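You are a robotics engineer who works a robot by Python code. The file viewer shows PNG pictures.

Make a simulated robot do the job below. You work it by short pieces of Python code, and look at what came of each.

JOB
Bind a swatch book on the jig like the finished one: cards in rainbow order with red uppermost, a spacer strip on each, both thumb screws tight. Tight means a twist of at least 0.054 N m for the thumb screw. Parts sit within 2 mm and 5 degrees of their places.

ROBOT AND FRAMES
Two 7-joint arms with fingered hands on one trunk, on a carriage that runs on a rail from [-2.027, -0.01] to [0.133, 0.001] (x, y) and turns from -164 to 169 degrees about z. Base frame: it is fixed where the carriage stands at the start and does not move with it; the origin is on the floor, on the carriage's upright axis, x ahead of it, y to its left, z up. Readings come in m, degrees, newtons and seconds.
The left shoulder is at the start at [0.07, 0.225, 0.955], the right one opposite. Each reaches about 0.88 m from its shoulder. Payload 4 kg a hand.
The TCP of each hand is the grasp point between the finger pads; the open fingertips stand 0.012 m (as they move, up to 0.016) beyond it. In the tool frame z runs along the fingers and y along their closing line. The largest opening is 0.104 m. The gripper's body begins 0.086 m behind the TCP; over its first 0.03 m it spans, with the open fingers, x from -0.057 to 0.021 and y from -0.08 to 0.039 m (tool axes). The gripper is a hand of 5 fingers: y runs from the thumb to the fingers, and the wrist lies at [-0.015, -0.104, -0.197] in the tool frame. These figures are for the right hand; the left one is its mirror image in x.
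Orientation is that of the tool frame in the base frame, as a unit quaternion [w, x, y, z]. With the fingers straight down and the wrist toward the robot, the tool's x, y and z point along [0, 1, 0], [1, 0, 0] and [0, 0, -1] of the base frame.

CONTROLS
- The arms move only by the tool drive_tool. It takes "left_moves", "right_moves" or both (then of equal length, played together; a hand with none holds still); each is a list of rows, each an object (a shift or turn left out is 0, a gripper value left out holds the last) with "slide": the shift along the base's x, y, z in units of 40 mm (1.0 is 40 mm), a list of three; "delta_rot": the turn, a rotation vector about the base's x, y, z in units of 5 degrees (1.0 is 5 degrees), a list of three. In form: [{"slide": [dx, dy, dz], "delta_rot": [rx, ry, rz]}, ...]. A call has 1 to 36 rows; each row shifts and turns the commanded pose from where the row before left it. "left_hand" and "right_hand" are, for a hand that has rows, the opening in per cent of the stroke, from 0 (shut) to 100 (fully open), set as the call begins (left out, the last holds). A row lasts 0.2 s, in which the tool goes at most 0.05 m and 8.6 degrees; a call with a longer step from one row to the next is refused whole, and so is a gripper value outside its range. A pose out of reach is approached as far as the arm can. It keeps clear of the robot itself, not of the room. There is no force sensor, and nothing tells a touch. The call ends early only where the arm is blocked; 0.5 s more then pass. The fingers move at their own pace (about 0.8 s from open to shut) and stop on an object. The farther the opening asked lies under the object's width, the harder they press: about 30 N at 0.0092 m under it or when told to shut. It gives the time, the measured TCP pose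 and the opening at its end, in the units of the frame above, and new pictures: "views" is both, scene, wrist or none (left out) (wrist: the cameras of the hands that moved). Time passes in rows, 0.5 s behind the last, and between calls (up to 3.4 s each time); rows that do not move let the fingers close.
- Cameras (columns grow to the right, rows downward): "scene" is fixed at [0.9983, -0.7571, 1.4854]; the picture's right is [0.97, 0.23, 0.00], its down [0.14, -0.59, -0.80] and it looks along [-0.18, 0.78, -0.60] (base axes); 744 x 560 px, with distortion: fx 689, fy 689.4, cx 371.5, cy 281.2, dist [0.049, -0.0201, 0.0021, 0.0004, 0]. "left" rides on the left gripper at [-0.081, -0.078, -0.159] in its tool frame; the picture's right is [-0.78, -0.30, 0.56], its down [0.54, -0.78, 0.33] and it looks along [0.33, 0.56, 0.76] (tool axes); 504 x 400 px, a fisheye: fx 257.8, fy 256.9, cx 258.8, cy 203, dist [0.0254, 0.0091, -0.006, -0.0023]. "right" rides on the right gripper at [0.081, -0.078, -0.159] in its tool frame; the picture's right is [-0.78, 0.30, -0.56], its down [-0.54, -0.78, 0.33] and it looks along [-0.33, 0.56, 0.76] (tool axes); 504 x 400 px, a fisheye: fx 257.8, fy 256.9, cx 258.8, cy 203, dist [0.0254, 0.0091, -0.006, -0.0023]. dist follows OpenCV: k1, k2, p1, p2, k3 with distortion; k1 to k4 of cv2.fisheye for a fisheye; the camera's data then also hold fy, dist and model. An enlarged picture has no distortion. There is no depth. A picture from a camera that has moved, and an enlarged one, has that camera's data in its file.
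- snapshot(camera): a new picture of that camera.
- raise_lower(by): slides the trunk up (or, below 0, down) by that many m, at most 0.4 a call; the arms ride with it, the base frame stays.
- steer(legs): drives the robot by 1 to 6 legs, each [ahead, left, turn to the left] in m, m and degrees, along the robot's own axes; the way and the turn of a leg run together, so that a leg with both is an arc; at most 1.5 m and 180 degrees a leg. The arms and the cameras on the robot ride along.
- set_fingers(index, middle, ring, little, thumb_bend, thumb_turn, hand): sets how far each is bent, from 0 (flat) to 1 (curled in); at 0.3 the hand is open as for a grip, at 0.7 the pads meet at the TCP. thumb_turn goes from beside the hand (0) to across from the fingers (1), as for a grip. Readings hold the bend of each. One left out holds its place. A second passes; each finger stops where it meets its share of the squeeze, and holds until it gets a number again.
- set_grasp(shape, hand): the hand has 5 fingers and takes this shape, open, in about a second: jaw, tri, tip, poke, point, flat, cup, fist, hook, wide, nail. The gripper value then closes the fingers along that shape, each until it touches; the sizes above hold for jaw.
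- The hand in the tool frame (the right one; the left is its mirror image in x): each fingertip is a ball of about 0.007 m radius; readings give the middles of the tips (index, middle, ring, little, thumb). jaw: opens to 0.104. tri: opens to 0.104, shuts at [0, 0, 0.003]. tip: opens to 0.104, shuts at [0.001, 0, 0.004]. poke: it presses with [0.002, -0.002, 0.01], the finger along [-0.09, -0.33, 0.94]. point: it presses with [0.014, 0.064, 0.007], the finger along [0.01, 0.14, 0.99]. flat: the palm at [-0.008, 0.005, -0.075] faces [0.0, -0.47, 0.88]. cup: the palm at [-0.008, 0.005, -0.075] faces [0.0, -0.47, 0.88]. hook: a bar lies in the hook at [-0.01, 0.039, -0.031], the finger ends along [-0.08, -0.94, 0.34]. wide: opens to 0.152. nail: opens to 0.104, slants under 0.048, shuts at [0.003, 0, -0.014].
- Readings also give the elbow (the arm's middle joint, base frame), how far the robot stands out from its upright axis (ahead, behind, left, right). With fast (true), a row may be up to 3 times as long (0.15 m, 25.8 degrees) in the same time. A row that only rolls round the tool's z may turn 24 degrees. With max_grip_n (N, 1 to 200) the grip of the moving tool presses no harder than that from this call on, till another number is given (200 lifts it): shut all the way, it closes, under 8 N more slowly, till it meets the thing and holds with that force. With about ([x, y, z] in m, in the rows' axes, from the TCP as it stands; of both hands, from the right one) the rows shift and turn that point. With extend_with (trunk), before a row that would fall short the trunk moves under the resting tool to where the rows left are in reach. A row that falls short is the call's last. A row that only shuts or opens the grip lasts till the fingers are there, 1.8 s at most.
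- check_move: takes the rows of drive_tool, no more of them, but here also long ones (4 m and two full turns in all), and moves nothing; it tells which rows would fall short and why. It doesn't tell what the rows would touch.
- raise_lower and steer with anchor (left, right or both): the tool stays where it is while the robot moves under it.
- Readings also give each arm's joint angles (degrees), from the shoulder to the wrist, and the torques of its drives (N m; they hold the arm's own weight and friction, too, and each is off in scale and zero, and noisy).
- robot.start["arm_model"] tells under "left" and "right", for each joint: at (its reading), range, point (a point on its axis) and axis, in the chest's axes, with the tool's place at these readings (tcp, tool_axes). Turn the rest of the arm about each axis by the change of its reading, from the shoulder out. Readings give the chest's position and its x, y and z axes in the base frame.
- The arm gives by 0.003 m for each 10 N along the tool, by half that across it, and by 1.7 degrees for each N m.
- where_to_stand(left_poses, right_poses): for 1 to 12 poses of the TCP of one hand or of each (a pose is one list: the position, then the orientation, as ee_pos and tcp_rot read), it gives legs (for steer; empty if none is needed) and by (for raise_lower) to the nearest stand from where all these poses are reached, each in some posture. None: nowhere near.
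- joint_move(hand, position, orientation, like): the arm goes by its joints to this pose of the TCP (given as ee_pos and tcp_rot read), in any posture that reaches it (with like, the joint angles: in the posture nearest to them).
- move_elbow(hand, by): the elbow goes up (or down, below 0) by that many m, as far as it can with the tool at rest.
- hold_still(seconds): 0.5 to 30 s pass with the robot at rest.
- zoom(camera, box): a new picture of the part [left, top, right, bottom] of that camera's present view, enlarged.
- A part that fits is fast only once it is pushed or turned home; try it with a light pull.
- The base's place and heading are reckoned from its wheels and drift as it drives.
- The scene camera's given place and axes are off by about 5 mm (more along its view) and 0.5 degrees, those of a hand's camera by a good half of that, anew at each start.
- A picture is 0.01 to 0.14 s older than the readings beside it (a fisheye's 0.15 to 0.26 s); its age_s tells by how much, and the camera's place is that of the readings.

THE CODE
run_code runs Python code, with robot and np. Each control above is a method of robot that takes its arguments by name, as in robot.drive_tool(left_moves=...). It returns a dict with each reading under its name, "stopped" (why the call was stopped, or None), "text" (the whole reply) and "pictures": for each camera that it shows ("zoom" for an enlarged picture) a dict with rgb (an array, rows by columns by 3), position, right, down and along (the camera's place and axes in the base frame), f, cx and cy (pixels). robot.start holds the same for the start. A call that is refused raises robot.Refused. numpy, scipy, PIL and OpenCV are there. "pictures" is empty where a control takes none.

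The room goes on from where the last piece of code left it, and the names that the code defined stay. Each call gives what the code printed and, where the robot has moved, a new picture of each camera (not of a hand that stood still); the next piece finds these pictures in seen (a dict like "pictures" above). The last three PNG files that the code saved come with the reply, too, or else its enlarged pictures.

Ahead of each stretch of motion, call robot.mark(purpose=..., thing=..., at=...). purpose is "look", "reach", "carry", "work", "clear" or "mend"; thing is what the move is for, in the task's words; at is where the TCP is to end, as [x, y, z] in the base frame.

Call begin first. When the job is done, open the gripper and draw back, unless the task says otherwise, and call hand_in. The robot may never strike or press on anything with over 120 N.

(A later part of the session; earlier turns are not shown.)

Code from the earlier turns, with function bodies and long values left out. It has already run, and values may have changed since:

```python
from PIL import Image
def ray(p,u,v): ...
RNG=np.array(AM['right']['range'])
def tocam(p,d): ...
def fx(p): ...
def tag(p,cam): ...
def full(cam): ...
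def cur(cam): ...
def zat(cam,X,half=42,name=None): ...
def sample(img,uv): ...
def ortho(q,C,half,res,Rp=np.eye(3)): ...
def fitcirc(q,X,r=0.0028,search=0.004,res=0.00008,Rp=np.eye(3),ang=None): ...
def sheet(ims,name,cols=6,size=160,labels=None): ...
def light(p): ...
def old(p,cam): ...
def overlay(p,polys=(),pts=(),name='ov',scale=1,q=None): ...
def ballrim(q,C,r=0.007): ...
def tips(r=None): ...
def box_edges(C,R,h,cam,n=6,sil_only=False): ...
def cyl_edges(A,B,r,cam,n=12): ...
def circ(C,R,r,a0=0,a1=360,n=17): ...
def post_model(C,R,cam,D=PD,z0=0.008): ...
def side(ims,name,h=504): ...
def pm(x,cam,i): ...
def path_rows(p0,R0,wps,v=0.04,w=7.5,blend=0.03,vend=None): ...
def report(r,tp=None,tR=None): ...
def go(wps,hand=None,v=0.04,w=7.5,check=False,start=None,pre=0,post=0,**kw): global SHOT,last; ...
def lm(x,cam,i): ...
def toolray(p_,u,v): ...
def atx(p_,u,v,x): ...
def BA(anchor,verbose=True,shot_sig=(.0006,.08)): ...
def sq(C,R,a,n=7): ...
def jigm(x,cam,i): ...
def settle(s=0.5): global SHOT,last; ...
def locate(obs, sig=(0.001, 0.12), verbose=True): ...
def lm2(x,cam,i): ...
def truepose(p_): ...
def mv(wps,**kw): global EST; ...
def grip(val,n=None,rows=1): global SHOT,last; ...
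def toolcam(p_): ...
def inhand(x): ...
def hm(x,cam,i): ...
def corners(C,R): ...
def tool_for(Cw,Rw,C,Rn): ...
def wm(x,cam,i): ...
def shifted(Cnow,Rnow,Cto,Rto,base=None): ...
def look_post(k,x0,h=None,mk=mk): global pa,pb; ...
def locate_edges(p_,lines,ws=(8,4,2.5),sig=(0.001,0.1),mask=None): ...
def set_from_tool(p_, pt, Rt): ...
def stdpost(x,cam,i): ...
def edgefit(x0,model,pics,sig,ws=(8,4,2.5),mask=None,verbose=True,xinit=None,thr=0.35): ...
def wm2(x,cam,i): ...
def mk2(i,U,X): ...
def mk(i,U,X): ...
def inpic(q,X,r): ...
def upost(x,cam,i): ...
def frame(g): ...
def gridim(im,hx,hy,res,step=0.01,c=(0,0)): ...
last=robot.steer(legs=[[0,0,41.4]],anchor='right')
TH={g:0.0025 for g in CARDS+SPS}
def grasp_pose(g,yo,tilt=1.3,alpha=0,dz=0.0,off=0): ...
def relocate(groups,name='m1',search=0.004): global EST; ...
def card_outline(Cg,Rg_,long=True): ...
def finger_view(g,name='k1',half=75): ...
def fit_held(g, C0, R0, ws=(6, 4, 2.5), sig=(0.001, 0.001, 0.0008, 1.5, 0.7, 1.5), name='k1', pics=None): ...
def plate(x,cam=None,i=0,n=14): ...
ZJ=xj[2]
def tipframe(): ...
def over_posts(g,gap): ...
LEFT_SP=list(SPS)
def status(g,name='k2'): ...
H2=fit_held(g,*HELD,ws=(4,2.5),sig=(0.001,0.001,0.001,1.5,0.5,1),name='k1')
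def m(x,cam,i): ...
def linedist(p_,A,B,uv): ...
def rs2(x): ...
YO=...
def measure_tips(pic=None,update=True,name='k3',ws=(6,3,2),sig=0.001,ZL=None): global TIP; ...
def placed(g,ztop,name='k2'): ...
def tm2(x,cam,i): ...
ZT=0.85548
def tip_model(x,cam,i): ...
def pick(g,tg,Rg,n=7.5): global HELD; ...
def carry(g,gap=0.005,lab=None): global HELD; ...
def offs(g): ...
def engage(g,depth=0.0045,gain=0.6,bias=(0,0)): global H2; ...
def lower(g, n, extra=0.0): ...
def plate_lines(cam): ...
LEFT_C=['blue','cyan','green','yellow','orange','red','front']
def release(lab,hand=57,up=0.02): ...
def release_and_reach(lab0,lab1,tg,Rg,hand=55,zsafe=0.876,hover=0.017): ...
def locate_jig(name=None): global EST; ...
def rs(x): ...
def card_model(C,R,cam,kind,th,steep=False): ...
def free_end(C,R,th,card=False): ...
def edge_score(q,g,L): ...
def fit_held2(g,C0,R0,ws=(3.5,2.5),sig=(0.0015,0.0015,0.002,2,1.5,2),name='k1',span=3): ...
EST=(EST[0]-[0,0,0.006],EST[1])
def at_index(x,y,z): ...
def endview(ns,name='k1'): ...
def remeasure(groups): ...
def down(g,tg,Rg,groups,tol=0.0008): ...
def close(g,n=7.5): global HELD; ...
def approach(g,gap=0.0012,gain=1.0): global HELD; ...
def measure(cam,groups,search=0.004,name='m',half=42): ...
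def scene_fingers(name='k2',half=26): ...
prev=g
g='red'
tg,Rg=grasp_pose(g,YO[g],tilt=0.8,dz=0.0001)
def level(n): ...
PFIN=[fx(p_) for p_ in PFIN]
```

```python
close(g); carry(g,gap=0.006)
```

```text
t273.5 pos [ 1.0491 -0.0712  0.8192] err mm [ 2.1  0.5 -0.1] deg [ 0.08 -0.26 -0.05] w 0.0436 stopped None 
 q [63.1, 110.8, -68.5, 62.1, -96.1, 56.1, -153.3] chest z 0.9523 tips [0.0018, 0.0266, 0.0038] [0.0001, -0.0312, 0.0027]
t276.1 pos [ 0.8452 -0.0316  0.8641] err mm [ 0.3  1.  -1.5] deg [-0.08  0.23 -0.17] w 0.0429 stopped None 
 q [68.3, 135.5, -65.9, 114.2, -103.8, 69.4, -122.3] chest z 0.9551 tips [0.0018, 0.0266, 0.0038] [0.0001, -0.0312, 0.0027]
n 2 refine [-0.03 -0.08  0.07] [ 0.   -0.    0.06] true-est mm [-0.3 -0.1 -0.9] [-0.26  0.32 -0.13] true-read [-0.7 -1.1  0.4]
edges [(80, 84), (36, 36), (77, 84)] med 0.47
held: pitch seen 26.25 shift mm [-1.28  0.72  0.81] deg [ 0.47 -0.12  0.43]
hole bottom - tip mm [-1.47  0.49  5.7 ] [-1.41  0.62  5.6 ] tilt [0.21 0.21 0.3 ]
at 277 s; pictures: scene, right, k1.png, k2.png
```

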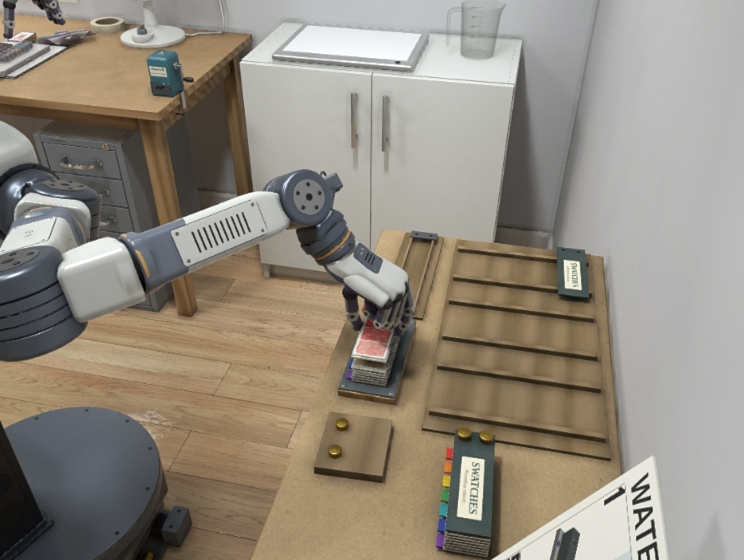

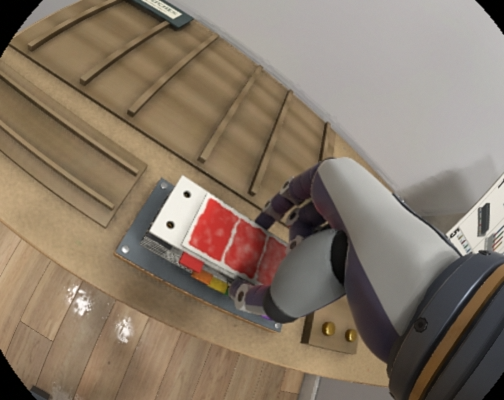

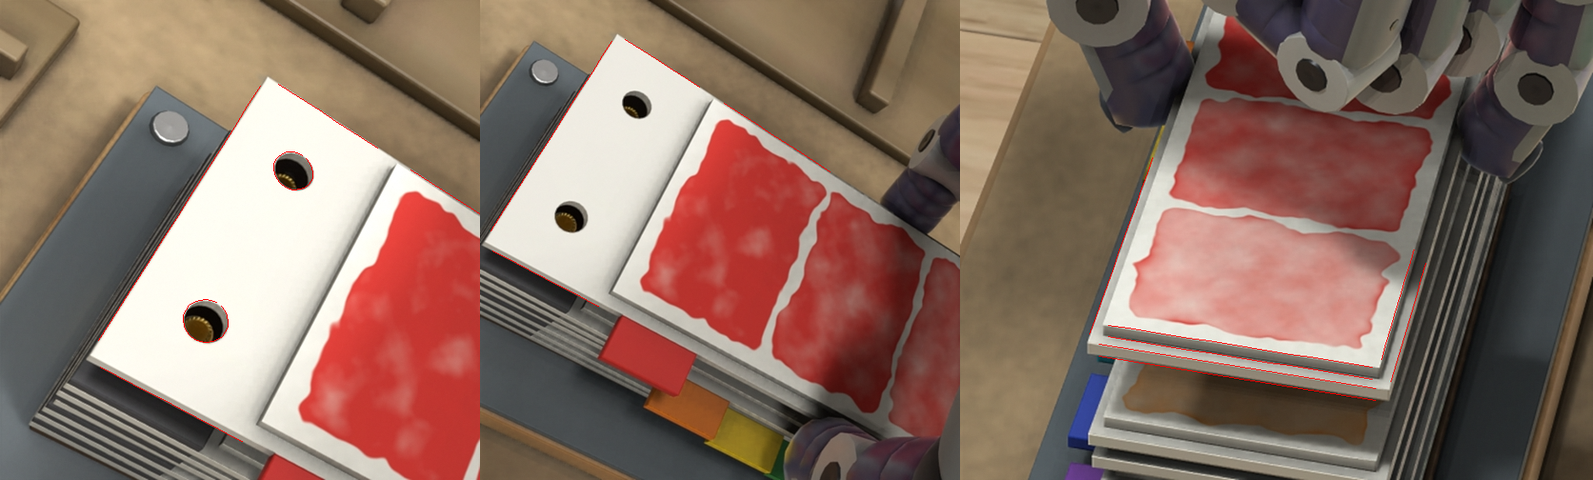

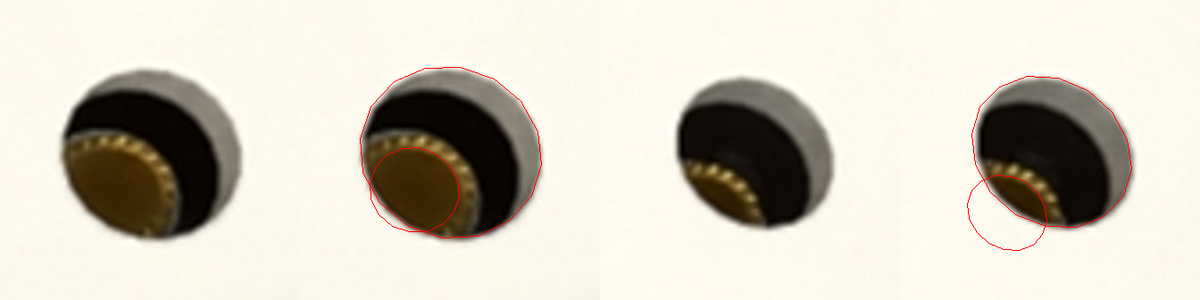

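```python
approach(g,gap=0.001,gain=0.8)
```

```text
t277.5 pos [ 0.8455 -0.0329  0.861 ] err mm [0.1 0.2 0.7] deg [ 0.31 -0.45  0.42] w 0.0429 stopped None 
 q [68.6, 135.7, -66.9, 114.6, -104.7, 68.3, -121.7] chest z 0.9551 tips [0.0018, 0.0266, 0.0038] [0.0001, -0.0312, 0.0027]
n 2 refine [-0.01 -0.07  0.03] [0.   0.   0.08] true-est mm [ 0.3 -0.2 -0.1] [ 0.37 -0.12  0.29] true-read [ 0.1 -0.4 -0.7]
edges [(79, 84), (36, 36), (77, 84)] med 0.47
held: pitch seen 26.08 shift mm [-0.07  0.    0.16] deg [ 0.09  0.01 -0.02]
hole bottom - tip mm [-0.35 -0.11  1.49] [-0.29  0.01  1.54] tilt [ 0.46 -0.12  0.27]
at 278 s; pictures: scene, right, k1.png, k2.png
```

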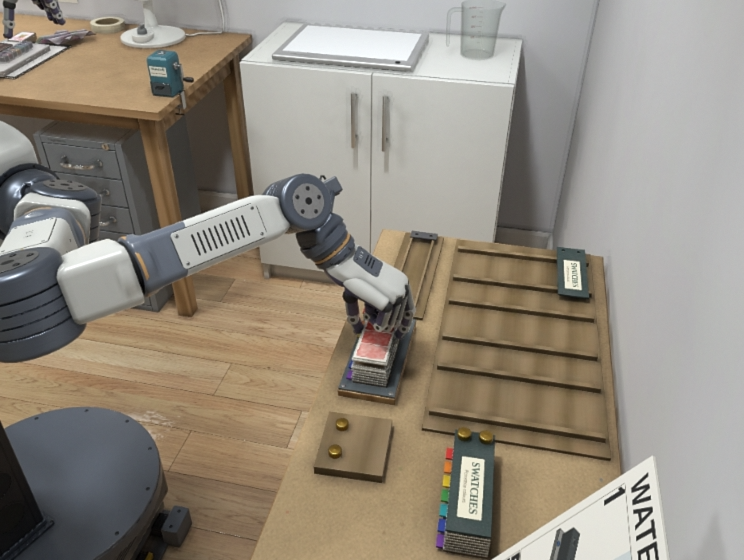

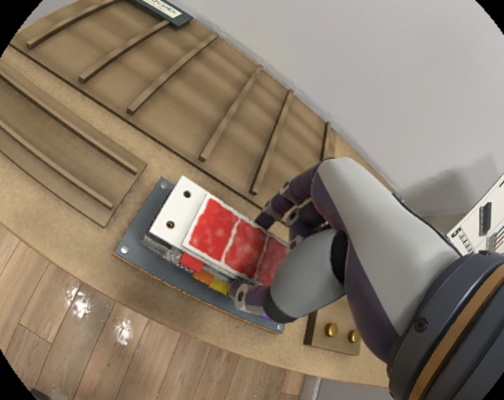

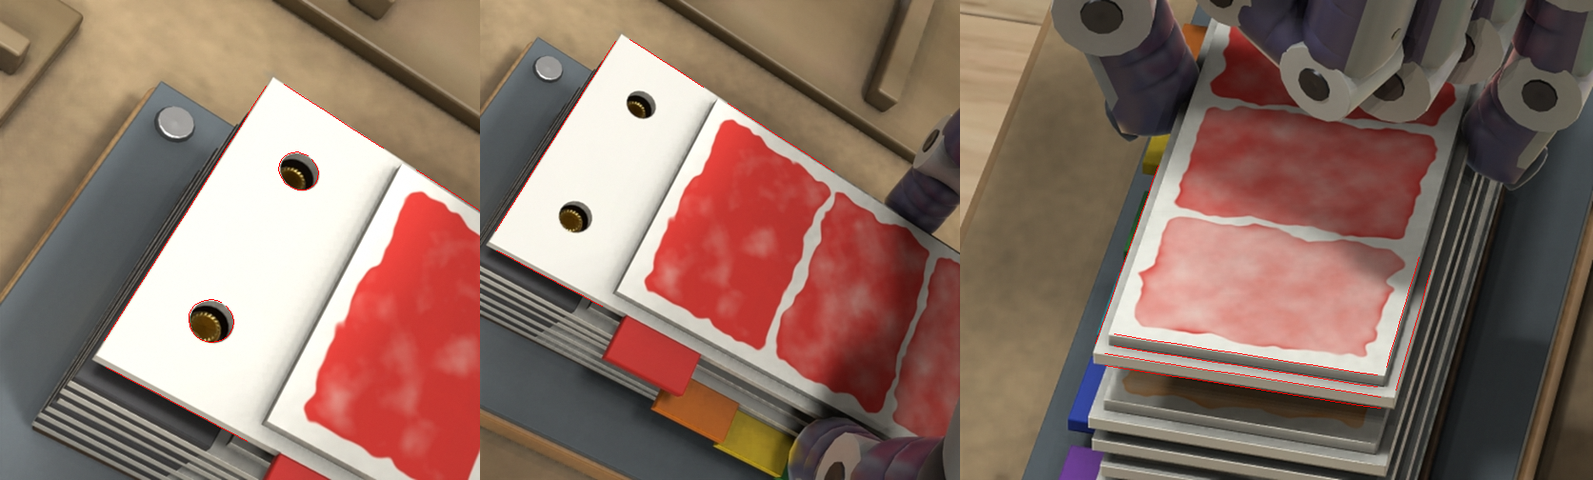

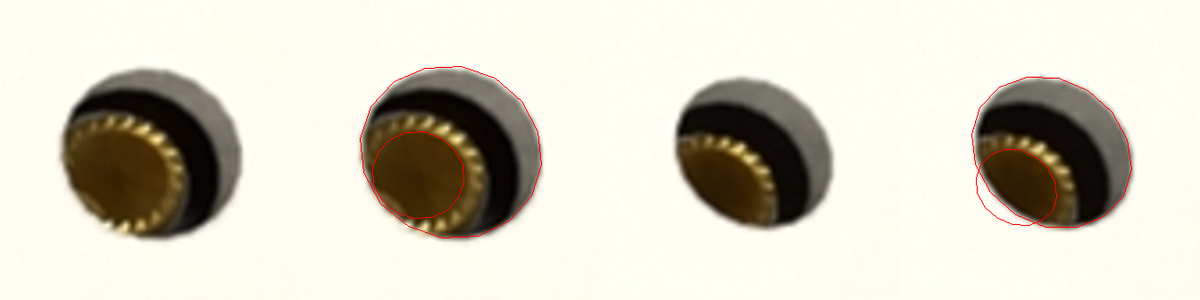

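```python
engage(g,depth=0.005,gain=0.5)
```

```text
t279.5 pos [ 0.8479 -0.0327  0.8537] err mm [ 2.   0.6 -0. ] deg [-0.06 -0.17 -0.03] w 0.0429 stopped None 
 q [68.7, 135.5, -67.9, 114.7, -105.4, 67.6, -121.3] chest z 0.9551 tips [0.0018, 0.0266, 0.0038] [0.0001, -0.0312, 0.0027]
n 2 refine [-0.04 -0.07  0.06] [0.   0.   0.05] true-est mm [0.9 0.2 0.6] [ 0.01 -0.01  0.02] true-read [-1.1 -0.5  0.4]
edges [(79, 84), (36, 36), (76, 84)] med 0.43
held: pitch seen 26.16 shift mm [-0.09 -0.04  0.61] deg [ 0.48 -0.08  0.02]
hole bottom - tip mm [ 0.65  0.15 -4.42] [ 0.72  0.27 -4.36] tilt [ 0.47 -0.13  0.29]
at 280 s; pictures: scene, right, k1.png, k2.png
```

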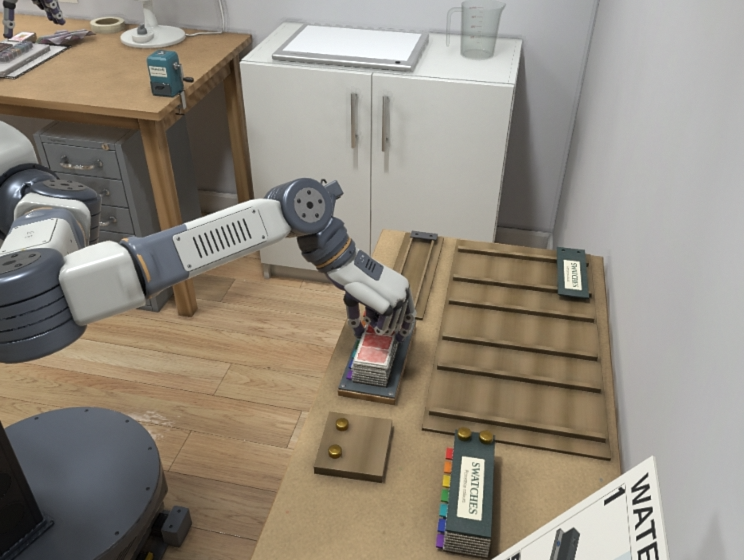

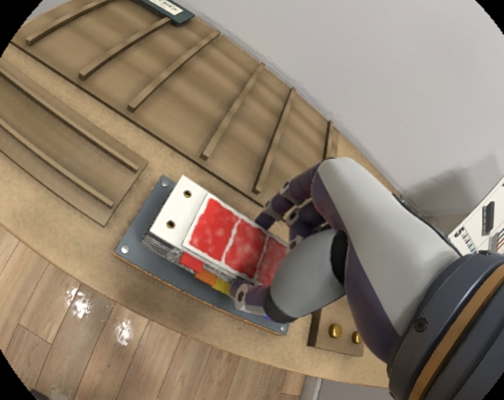

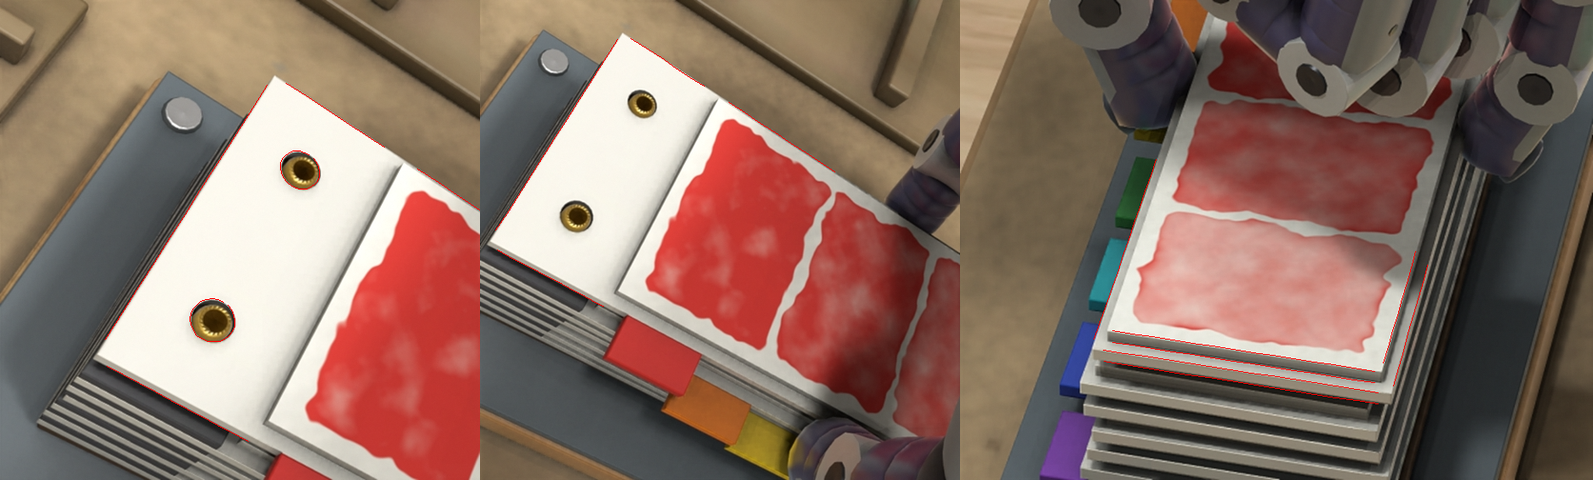

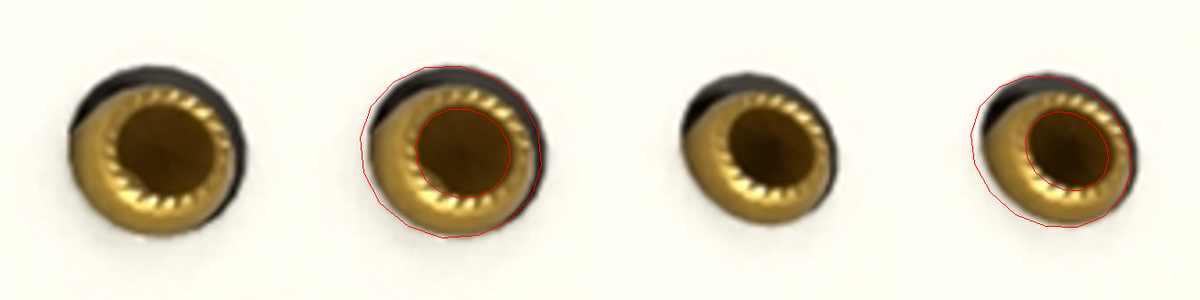

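```python
HELD=H2; d=offs(g)
mv([(EST[0]+np.r_[-d[:2]*0.8,-0.002],None,0.0015)],post=1)
prev=g; g='sp7'; LEFT_SP.remove(g); remeasure(['sp7'])
tg,Rg=grasp_pose(g,-0.003,alpha=3,tilt=0.5,dz=0.0003)
release_and_reach('red card','spacer strip',tg,Rg,hand=56,zsafe=0.882)
relocate(['sp7','front'],name=None); finger_view(g)
placed(prev,level(13),name='k2'); TUBE=False; measure_tips()
```

```text
t281.1 pos [ 0.8469 -0.0324  0.8529] err mm [0.6 0.8 0.6] deg [-0.07 -0.32 -0.04] w 0.0429 stopped None 
 q [68.7, 135.5, -68.2, 115.0, -105.7, 67.5, -120.8] chest z 0.9551 tips [0.0018, 0.0266, 0.0038] [0.0001, -0.0312, 0.0027]
t283.6 pos [ 0.845  -0.034   0.8724] err mm [-1.3 -0.8  0.1] deg [-0.07 -0.32 -0.04] w 0.0589 stopped None 
 q [67.8, 136.0, -64.8, 114.0, -103.1, 69.3, -122.8] chest z 0.9551 tips [-0.001, 0.0357, 0.0043] [-0.0003, -0.0381, 0.0027]
t286.6 pos [0.8564 0.2905 0.8344] err mm [ 0.3  0.3 -1.6] deg [-0.16 -0.08 -0.35] w 0.0589 stopped None 
 q [54.5, 73.8, -32.6, 93.9, -136.7, 102.7, -107.5] chest z 0.9551 tips [-0.001, 0.0357, 0.0043] [-0.0003, -0.0381, 0.0027]
shot corr world mm [-0.11 -0.79  0.11] deg [-0.04 -0.04 -0.03] rms 0.31
n 4 true-est mm [-0.4 -0.5 -0.1] [-0.39  0.19 -0.24] true-read [-0.5 -0.6  1.4]
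edges [(38, 45), (34, 34)] med 0.17
placed red shift mm [0.07 0.05 0.12] yaw 0.11 centre shift [0.19 0.05]
tips vs pockets mm [array([0.18, 0.24]), array([0.19, 0.27])] moved [array([-0.11,  0.02]), array([-0.03,  0.06])]
at 287 s; pictures: scene, right, k1.png, k2.png, k3.png
```

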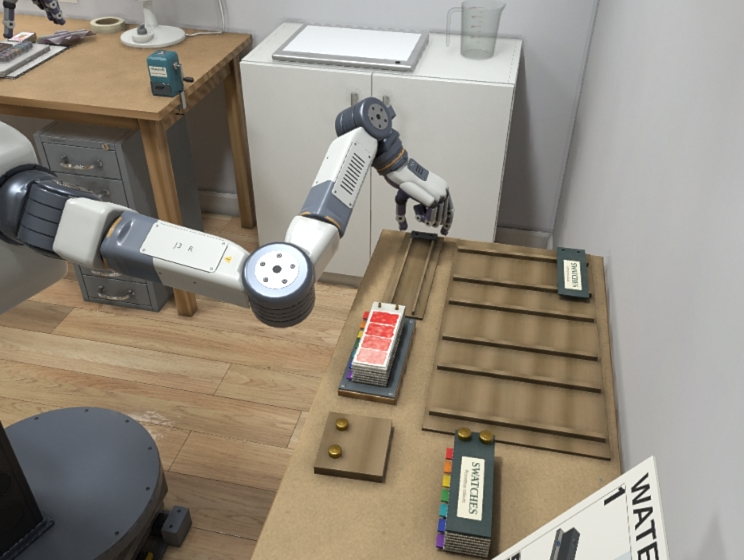

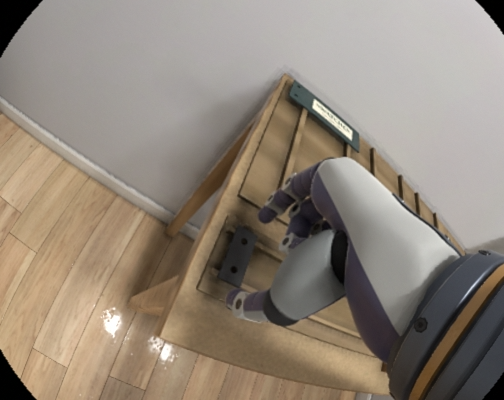

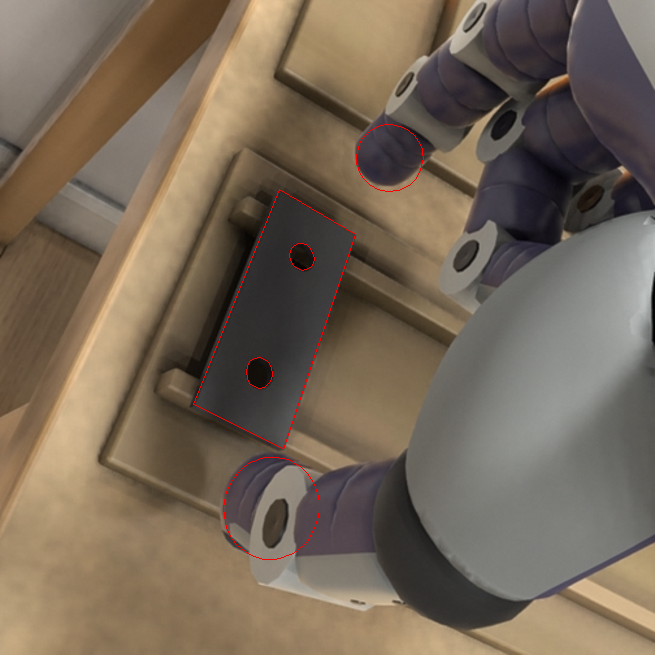

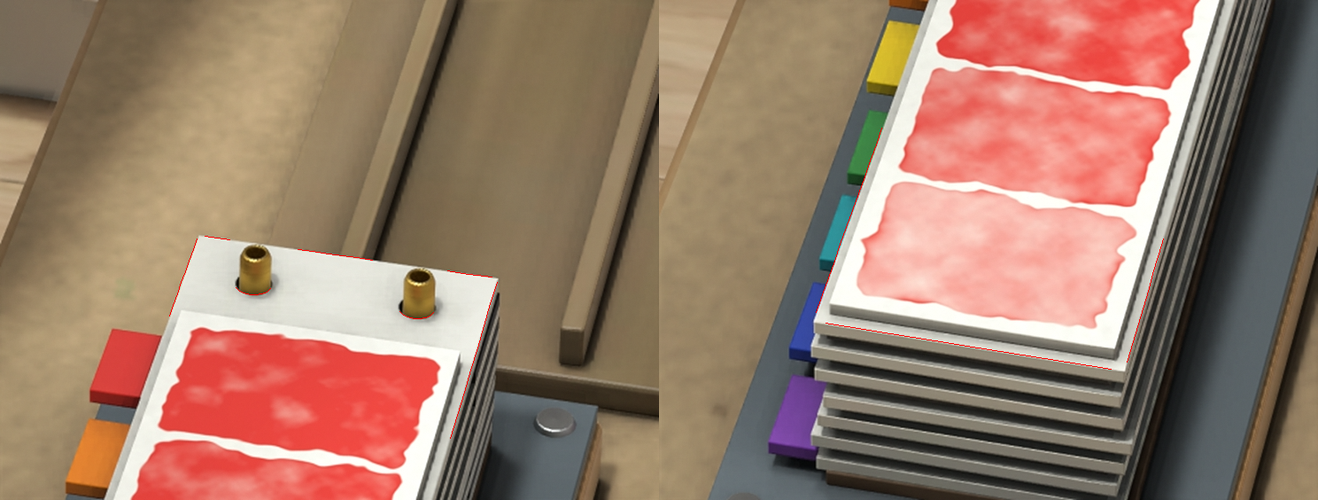

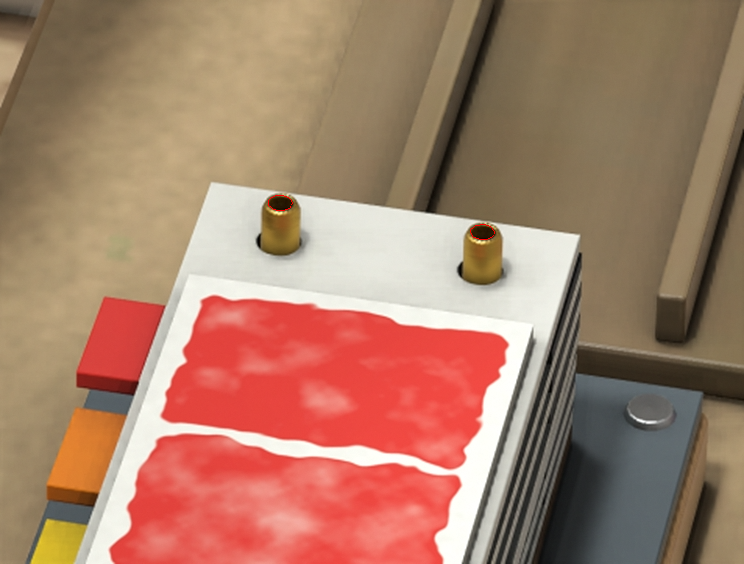

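```python
down(g,tg,Rg,['sp7','front'],tol=0.0007); finger_view(g)
```

```text
t288.1 pos [0.8569 0.2905 0.8179] err mm [ 0.8  0.3 -1.1] deg [ 0.24 -0.49  0.13] w 0.0589 stopped None 
 q [51.3, 75.1, -32.9, 95.1, -135.9, 99.3, -105.3] chest z 0.9551 tips [-0.001, 0.0357, 0.0043] [-0.0003, -0.0381, 0.0027]
shot corr world mm [-0.68 -1.24 -0.56] deg [-0.04  0.06  0.05] rms 0.46
n 4 true-est mm [-1.   0.8 -0.5] [ 0.21 -0.19  0.24] true-read [-1.6  0.3  0.7]
balls in part frame mm [array([35. , -2. , -0.4]), array([-37. ,  -2.3,  -0.3])]
at 289 s; pictures: scene, right, k1.png
```

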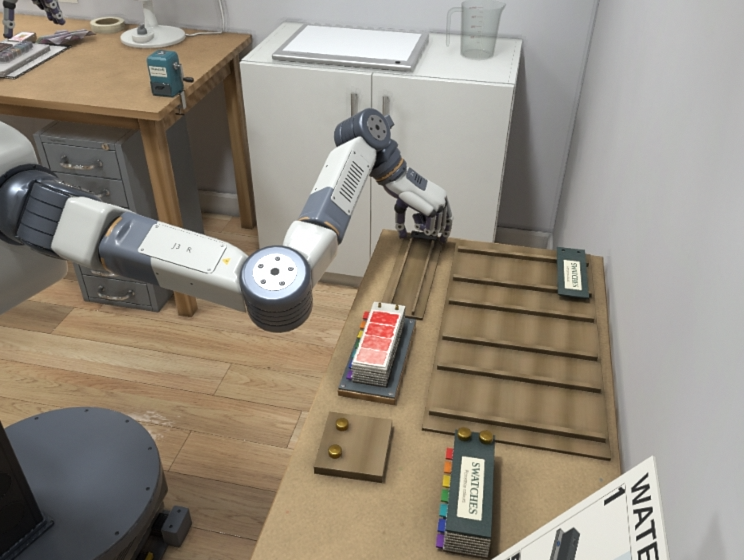

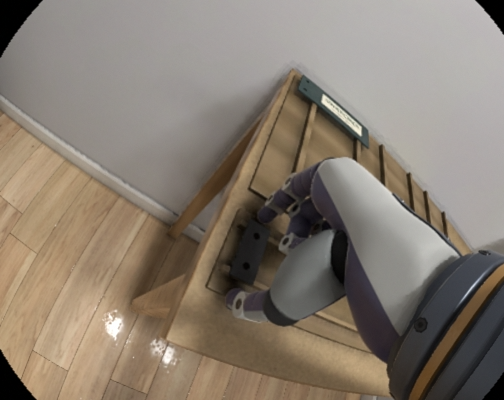

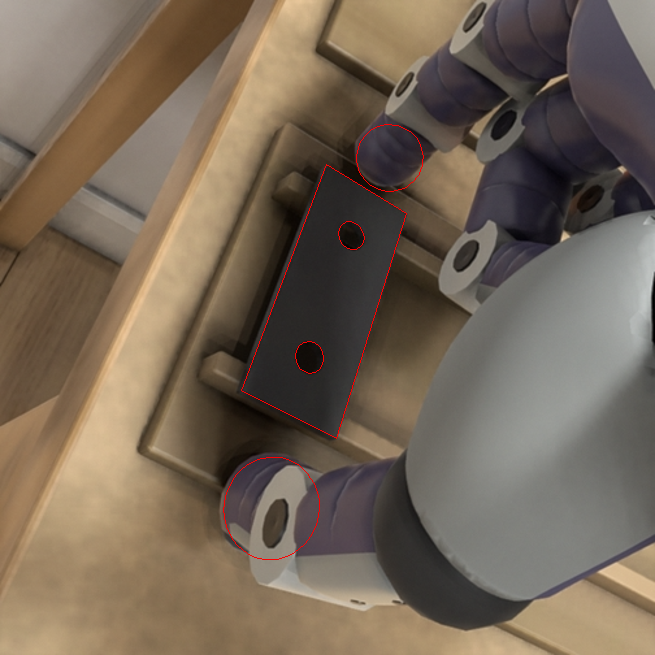

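```python
close(g); carry(g,gap=0.0055,lab='spacer strip')
```

```text
t290.4 pos [0.8567 0.2908 0.818 ] err mm [ 1.6 -0.2 -0.4] deg [ 0.2  -0.3  -0.11] w 0.0406 stopped None 
 q [51.3, 75.1, -32.9, 95.1, -135.9, 99.3, -105.3] chest z 0.9551 tips [0.0, 0.0244, 0.0041] [0.0, -0.0332, 0.0033]
t293.5 pos [0.845  0.0287 0.8657] err mm [1.3 0.  0.4] deg [ 0.04 -0.29 -0.35] w 0.0405 stopped None 
 q [61.3, 130.5, -60.9, 115.2, -104.0, 67.6, -112.3] chest z 0.9556 tips [0.0, 0.0244, 0.0041] [0.0, -0.0332, 0.0033]
n 2 refine [ 0.02  0.07 -0.05] [ 0.   -0.    0.01] true-est mm [ 0.1 -0.6 -0.2] [ 0.14 -0.06 -0.29] true-read [-1.1 -0.8 -0.8]
edges [(68, 70), (38, 38)] med 0.25
held: pitch seen 26.2 shift mm [-4.43 -0.11  0.51] deg [-0.4  -0.31 -0.07]
hole bottom - tip mm [-4.26 -0.69  5.71] [-4.27 -0.85  5.87] tilt [-0.27 -0.37 -0.36]
at 294 s; pictures: scene, right, k1.png, k2.png
```

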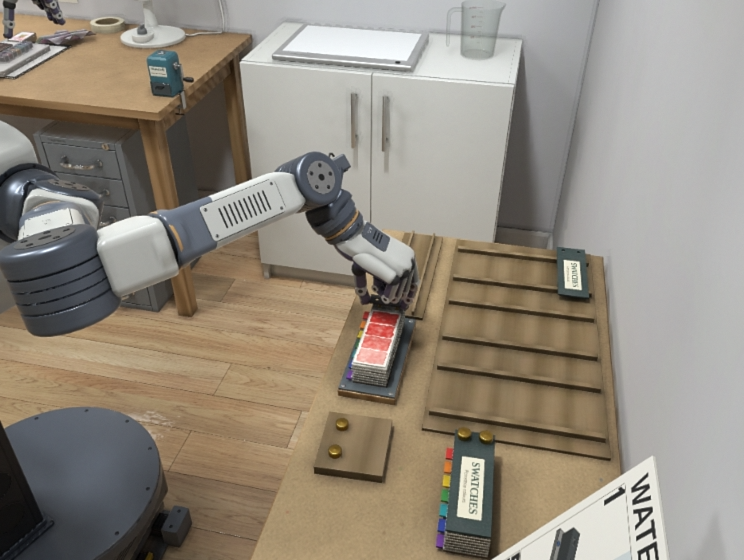

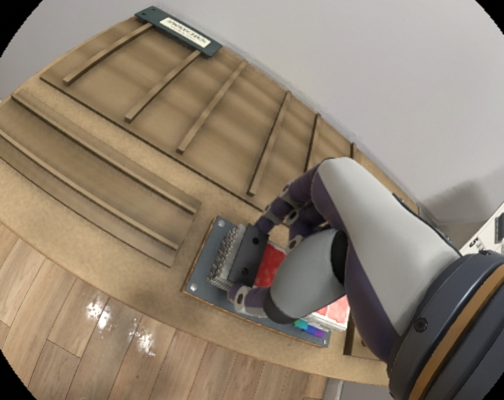

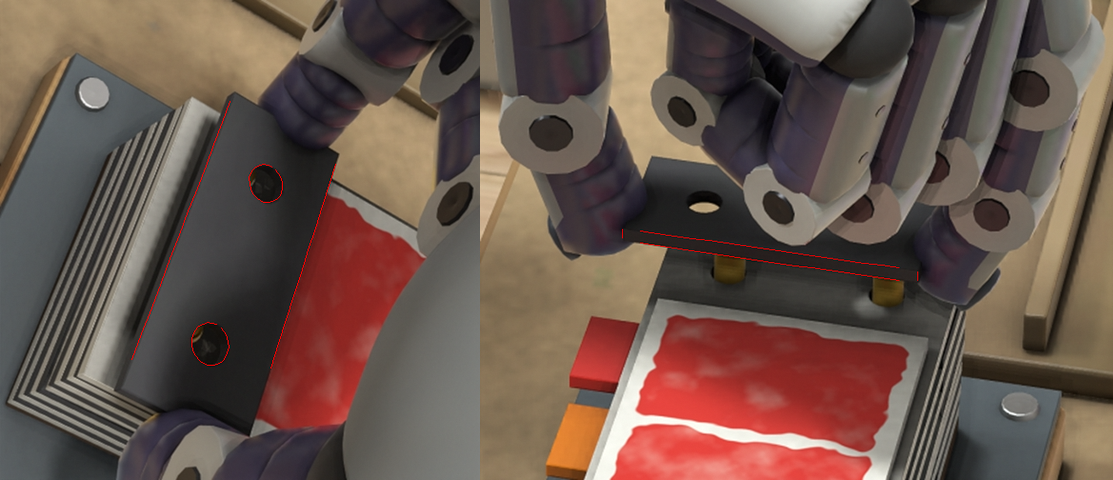

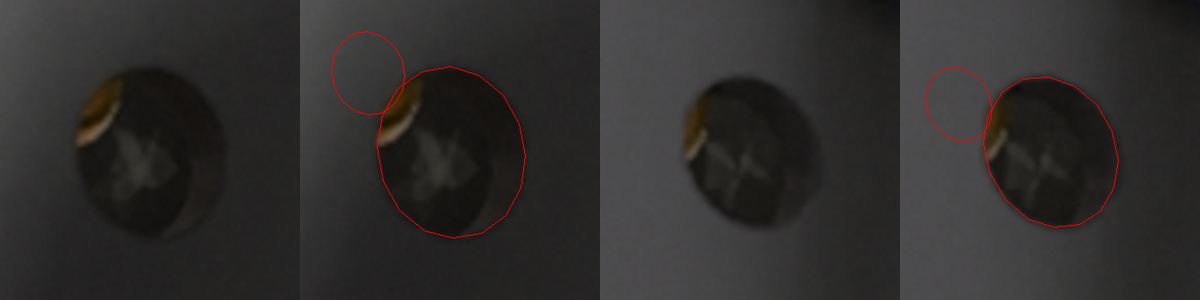

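```python
approach(g,gap=0.0013,gain=0.93)
```

```text
t295.0 pos [0.8488 0.0293 0.8621] err mm [1.  0.6 1.6] deg [-0.37 -0.12  0.08] w 0.0405 stopped None 
 q [62.1, 129.5, -61.4, 114.1, -103.9, 67.9, -113.6] chest z 0.9551 tips [0.0, 0.0244, 0.0041] [0.0, -0.0332, 0.0033]
n 2 refine [-0.06  0.04  0.04] [ 0.   -0.    0.04] true-est mm [-0.1  0.1  1.1] [-0.38 -0.02  0.14] true-read [-0.9 -0.5 -0.4]
edges [(69, 70), (38, 38)] med 0.26
held: pitch seen 26.03 shift mm [-0.2   0.16  0.43] deg [ 0.48  0.24 -0.11]
hole bottom - tip mm [-0.64  0.22  2.82] [-0.65  0.24  2.71] tilt [0.1  0.23 0.03]
at 296 s; pictures: scene, right, k1.png, k2.png
```

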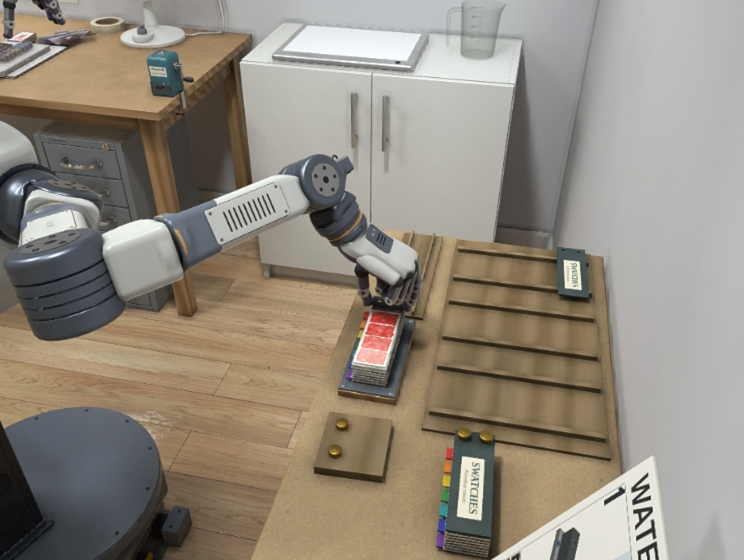

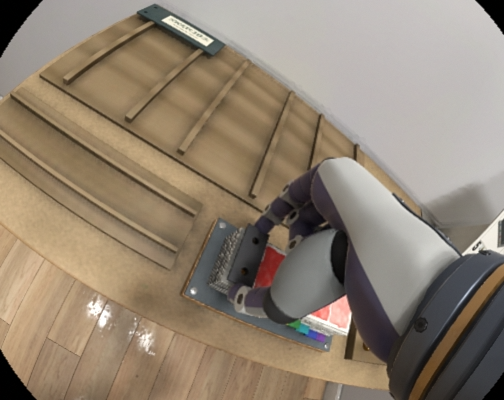

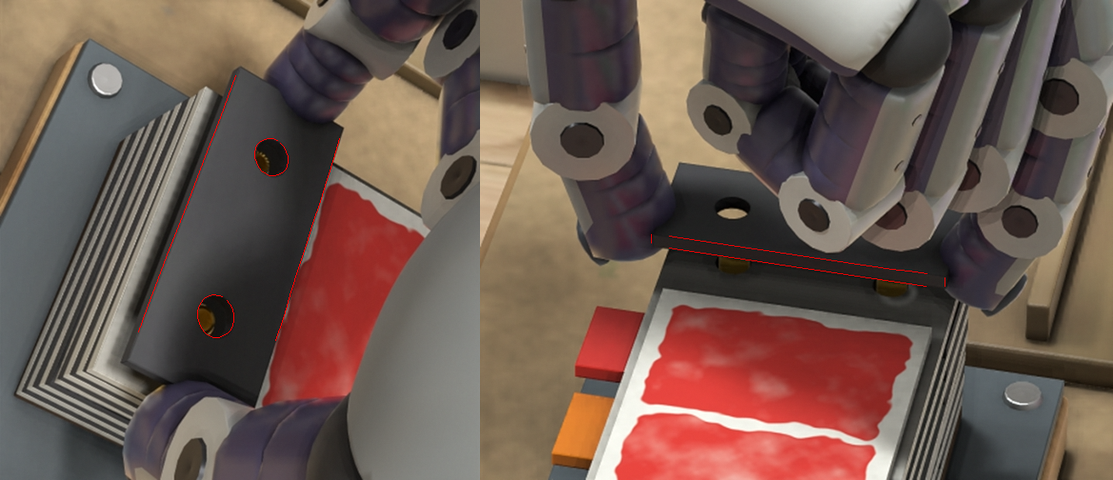

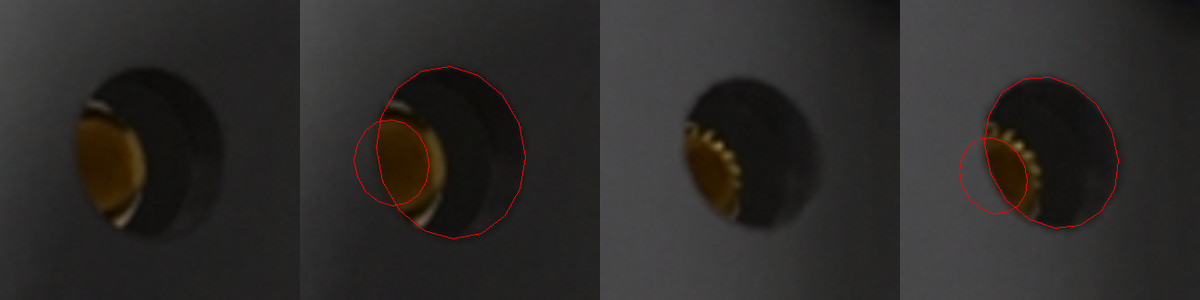

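```python
engage(g,depth=0.0038,gain=0.6)
```

```text
t297.2 pos [0.8496 0.028  0.8538] err mm [ 1.5 -0.7 -1.2] deg [-0.07 -0.03 -0.06] w 0.0402 stopped None 
 q [62.0, 129.3, -62.5, 114.2, -104.7, 67.1, -113.0] chest z 0.9551 tips [0.0, 0.0244, 0.0041] [0.0, -0.0332, 0.0033]
n 2 refine [ 0.06  0.13 -0.14] [ 0.01 -0.   -0.  ] true-est mm [0.6 0.2 0.3] [-0.03  0.15 -0.03] true-read [-1.1  1.   1.3]
edges [(58, 70), (35, 38)] med 0.35
held: pitch seen 25.98 shift mm [-0.05 -0.05 -0.21] deg [-0.31 -0.18  0.05]
hole bottom - tip mm [ 0.32  0.24 -3.38] [ 0.3   0.24 -3.56] tilt [ 0.07  0.38 -0.  ]
at 298 s; pictures: scene, right, k1.png, k2.png
```

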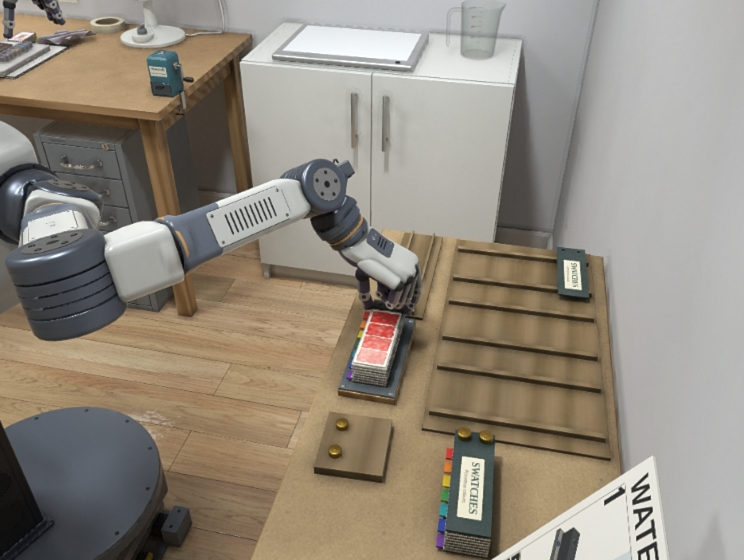

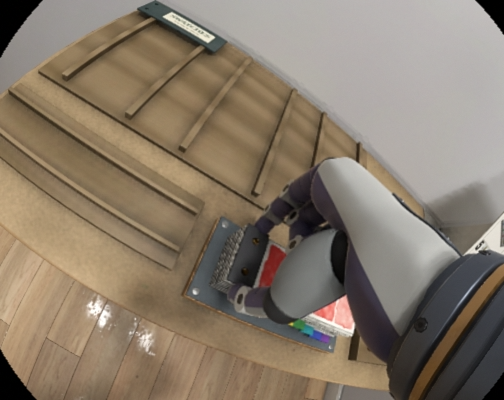

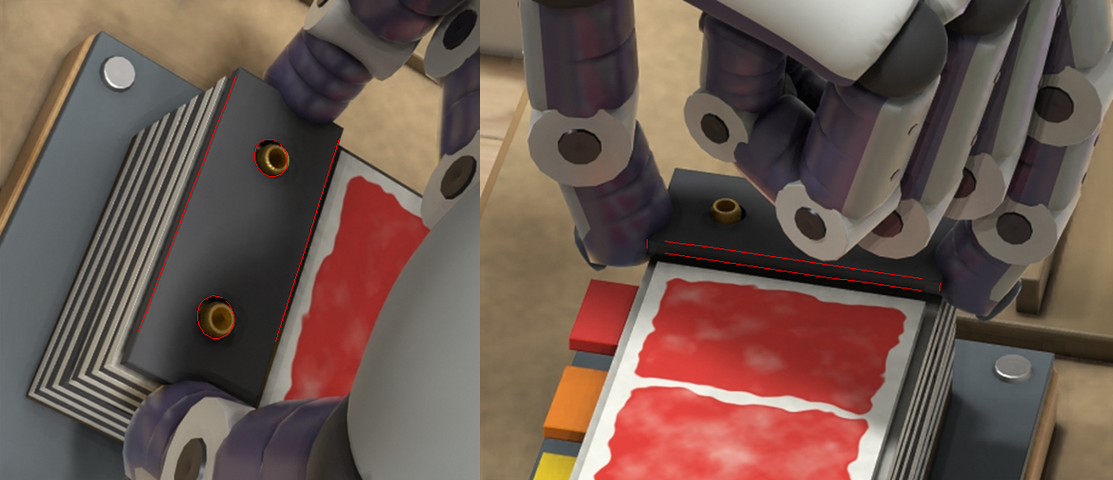

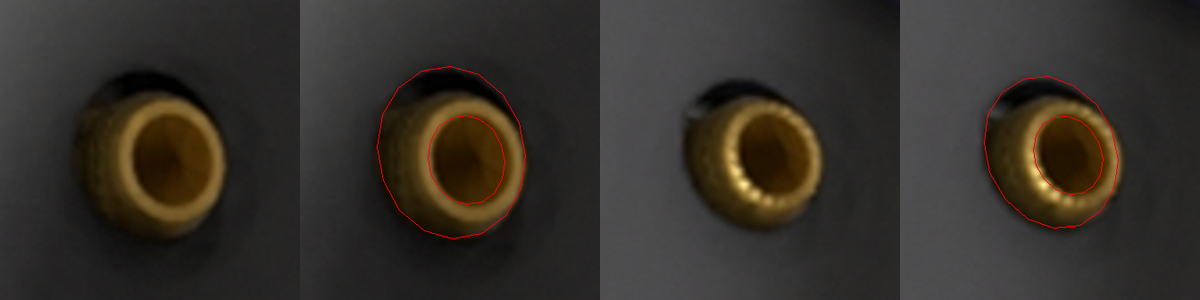

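```python
HELD=H2
Cg,Rg_=frame('front'); print(Cg.round(4),np.degrees(np.arctan2(Rg_[1,0],Rg_[0,0])).round(2),TH['front'])
PK1=zat('scene',EST[0]+EST[1]@[-0.02,0,-0.035],36,name='k1'); EK1=EST
print(last['text'][:3000])
```

```text
[1.1154 0.3003 0.8181] 1.86 0.003
clock: 297.7
left_ee_pos: [0.007, 0.5004, 1.0599]
left_tcp_rot: [0.0, 0.168, 0.986, 0.0]
left_width: 0.1035
left_shape: jaw
left_bend: [0.3, 0.3, 0.3, 0.3, 0.3, 0.97]
left_fingertips: [[-0.0061, 0.0572, 0.0035], [0.0111, 0.059, 0.0036], [0.0281, 0.0597, -0.0003], [0.0427, 0.0578, -0.019], [-0.0002, -0.0597, 0.0019]]
left_joint angles: [2.0, 128.7, 34.8, 112.1, 117.0, -73.1, 40.8]
left_joint torques: [5.66, 5.67, 3.66, -3.84, -0.29, 0.54, -0.02]
left_elbow: [-0.2995, 0.2366, 1.1772]
right_ee_pos: [0.8497, 0.0279, 0.854]
right_tcp_rot: [-0.017, 0.702, 0.712, 0.022]
right_width: 0.0402
right_shape: tip
right_bend: [0.56, 1.0, 1.0, 1.0, 0.51, 1.0]
right_fingertips: [[0.0, 0.0244, 0.0041], [-0.009, -0.0018, -0.0573], [-0.0245, -0.0045, -0.0661], [-0.0371, -0.0056, -0.071], [0.0, -0.0332, 0.0033]]
right_joint angles: [62.1, 129.3, -62.5, 114.2, -104.7, 67.1, -113.0]
right_joint torques: [-3.09, 8.22, 6.58, -1.63, -0.7, 0.09, 0.14]
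right_elbow: [0.5623, -0.2632, 1.0572]
trunk travel left (down, up): [-0.45, 0.49]
robot x, y, heading: [0.1272, 0.0006, 70.6]
stands out: [0.506, 0.922, 2.278, 0.72]
chest position: [0.1284, 0.0004, 0.9551]
chest axes: [[0.3334, 0.9428, 0.0], [-0.9428, 0.3334, 0.0], [0.0, 0.0, 1.0]]
at 298 s; pictures: k1.png
```

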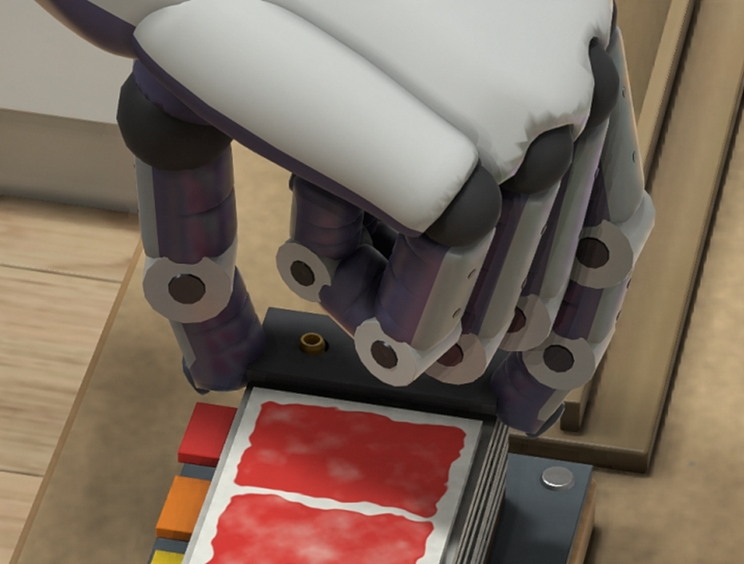

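```python
q=fx(PK1)
def ontoolx(u,v,xx):
    o,d=ray(q,u,v); o=EK1[1].T@(o-EK1[0]); d=EK1[1].T@d; return o+d*(xx-o[0])/d[0]
KN={}
for nm,uv,xx in(('litPIP',(384,354),-0.048),('litDIP',(301,273),-0.046),('ringPIP',(450,354),-0.034),('midPIP',(513,320),-0.018),('idxDIP',(558,358),-0.006),('idxPIP',(592,252),-0.005)):
    KN[nm]=ontoolx(*uv,xx); print(nm,(KN[nm]*1e3).round(1))
S=np.array(last['chest position'])+np.array(last['chest axes']).T@[0.07,-0.225,0]; print(S)
for alpha,tilt in((20,3),(25,2),(25,3),(30,1),(30,2),(30,3),(35,1),(35,2),(40,1)):
    tg,Rg=grasp_pose('front',-0.061,tilt=tilt,alpha=alpha)
    wr=tg+Rg@[-0.015,-0.104,-0.197]
    low=[(tg+Rg@KN[k])[2]-0.0085-Cg[2] for k in('litPIP','litDIP','ringPIP','midPIP')]
    print(alpha,tilt,'d',np.linalg.norm(wr-S).round(4),'knuckles above cover',(np.array(low)*1e3).round(1))
```

```text
litPIP [-48.    7.5 -44.4]
litDIP [-46.   -7.8 -58.9]
ringPIP [-34.   16.9 -34. ]
midPIP [-18.   25.7 -30. ]
idxDIP [ -6.   32.5 -11.6]
idxPIP [ -5.   37.9 -37.5]
[ 0.3639 -0.0086  0.9551]
20 3 d 0.6627 knuckles above cover [18.6 32.1 14.  16.2]
25 2 d 0.6624 knuckles above cover [13.  26.5  9.8 13.1]
25 3 d 0.6592 knuckles above cover [13.1 26.3 10.  13.5]
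30 1 d 0.6627 knuckles above cover [ 7.2 20.5  5.3 10. ]
30 2 d 0.6594 knuckles above cover [ 7.3 20.4  5.6 10.3]
30 3 d 0.6562 knuckles above cover [ 7.4 20.2  5.8 10.7]
35 1 d 0.6602 knuckles above cover [ 1.4 14.2  1.   7.1]
35 2 d 0.6569 knuckles above cover [ 1.5 14.1  1.3  7.4]
40 1 d 0.6583 knuckles above cover [-4.5  7.7 -3.3  4. ]
at 298 s; pictures: none, as the robot has not moved
```

```python
for alpha,tilt in((25,3),(28,2.3),(30,1.5),(30,2),(30,2.5)):
    tg,Rg=grasp_pose('front',-0.061,tilt=tilt,alpha=alpha)
    Hh=(Rg.T@(Cg-tg),Rg.T@Rg_); Cm,Rm=tipframe(); tp,tR=tool_for(np.r_[Cm[:2],ZT+0.003],Rm,*Hh)
    print(alpha,tilt)
    mv([(EST[0]+[0,0,0.025],None),(np.r_[tg[:2]-[0.03,0.02],0.865],Rg),(tg+[0,0,0.017],Rg,0.02),(tg,Rg,0.008),(tg+[0,0,0.014],Rg,0.008),(tp+[0.03,0.03,0.02],tR),(tp,tR)],check=True)
print(RNG)
```

```text
25 3
26 every row is in reach
right fingertips at the last pose, as now bent (base frame): [[0.87, -0.03, 0.857], [0.841, -0.064, 0.908], [0.838, -0.082, 0.908], [0.836, -0.095, 0.907], [0.813, -0.029, 0.855]]
28 2.3
26 every row is in reach
right fingertips at the last pose, as now bent (base frame): [[0.87, -0.029, 0.856], [0.841, -0.066, 0.906], [0.839, -0.084, 0.905], [0.837, -0.097, 0.904], [0.813, -0.029, 0.855]]
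30 1.5
26 every row is in reach
right fingertips at the last pose, as now bent (base frame): [[0.87, -0.029, 0.856], [0.842, -0.068, 0.904], [0.84, -0.086, 0.903], [0.838, -0.099, 0.901], [0.813, -0.029, 0.855]]
30 2
26 every row is in reach
right fingertips at the last pose, as now bent (base frame): [[0.87, -0.029, 0.856], [0.842, -0.068, 0.904], [0.84, -0.086, 0.903], [0.837, -0.099, 0.901], [0.813, -0.029, 0.855]]
30 2.5
26 every row is in reach
right fingertips at the last pose, as now bent (base frame): [[0.87, -0.029, 0.856], [0.841, -0.068, 0.904], [0.839, -0.086, 0.903], [0.837, -0.099, 0.901], [0.813, -0.029, 0.855]]
[[ -66.  170.]
 [ -23.  147.]
 [-147.  147.]
 [   2.  144.]
 [-164.  164.]
 [-115.  115.]
 [-172.  172.]]
at 298 s; pictures: scene
```

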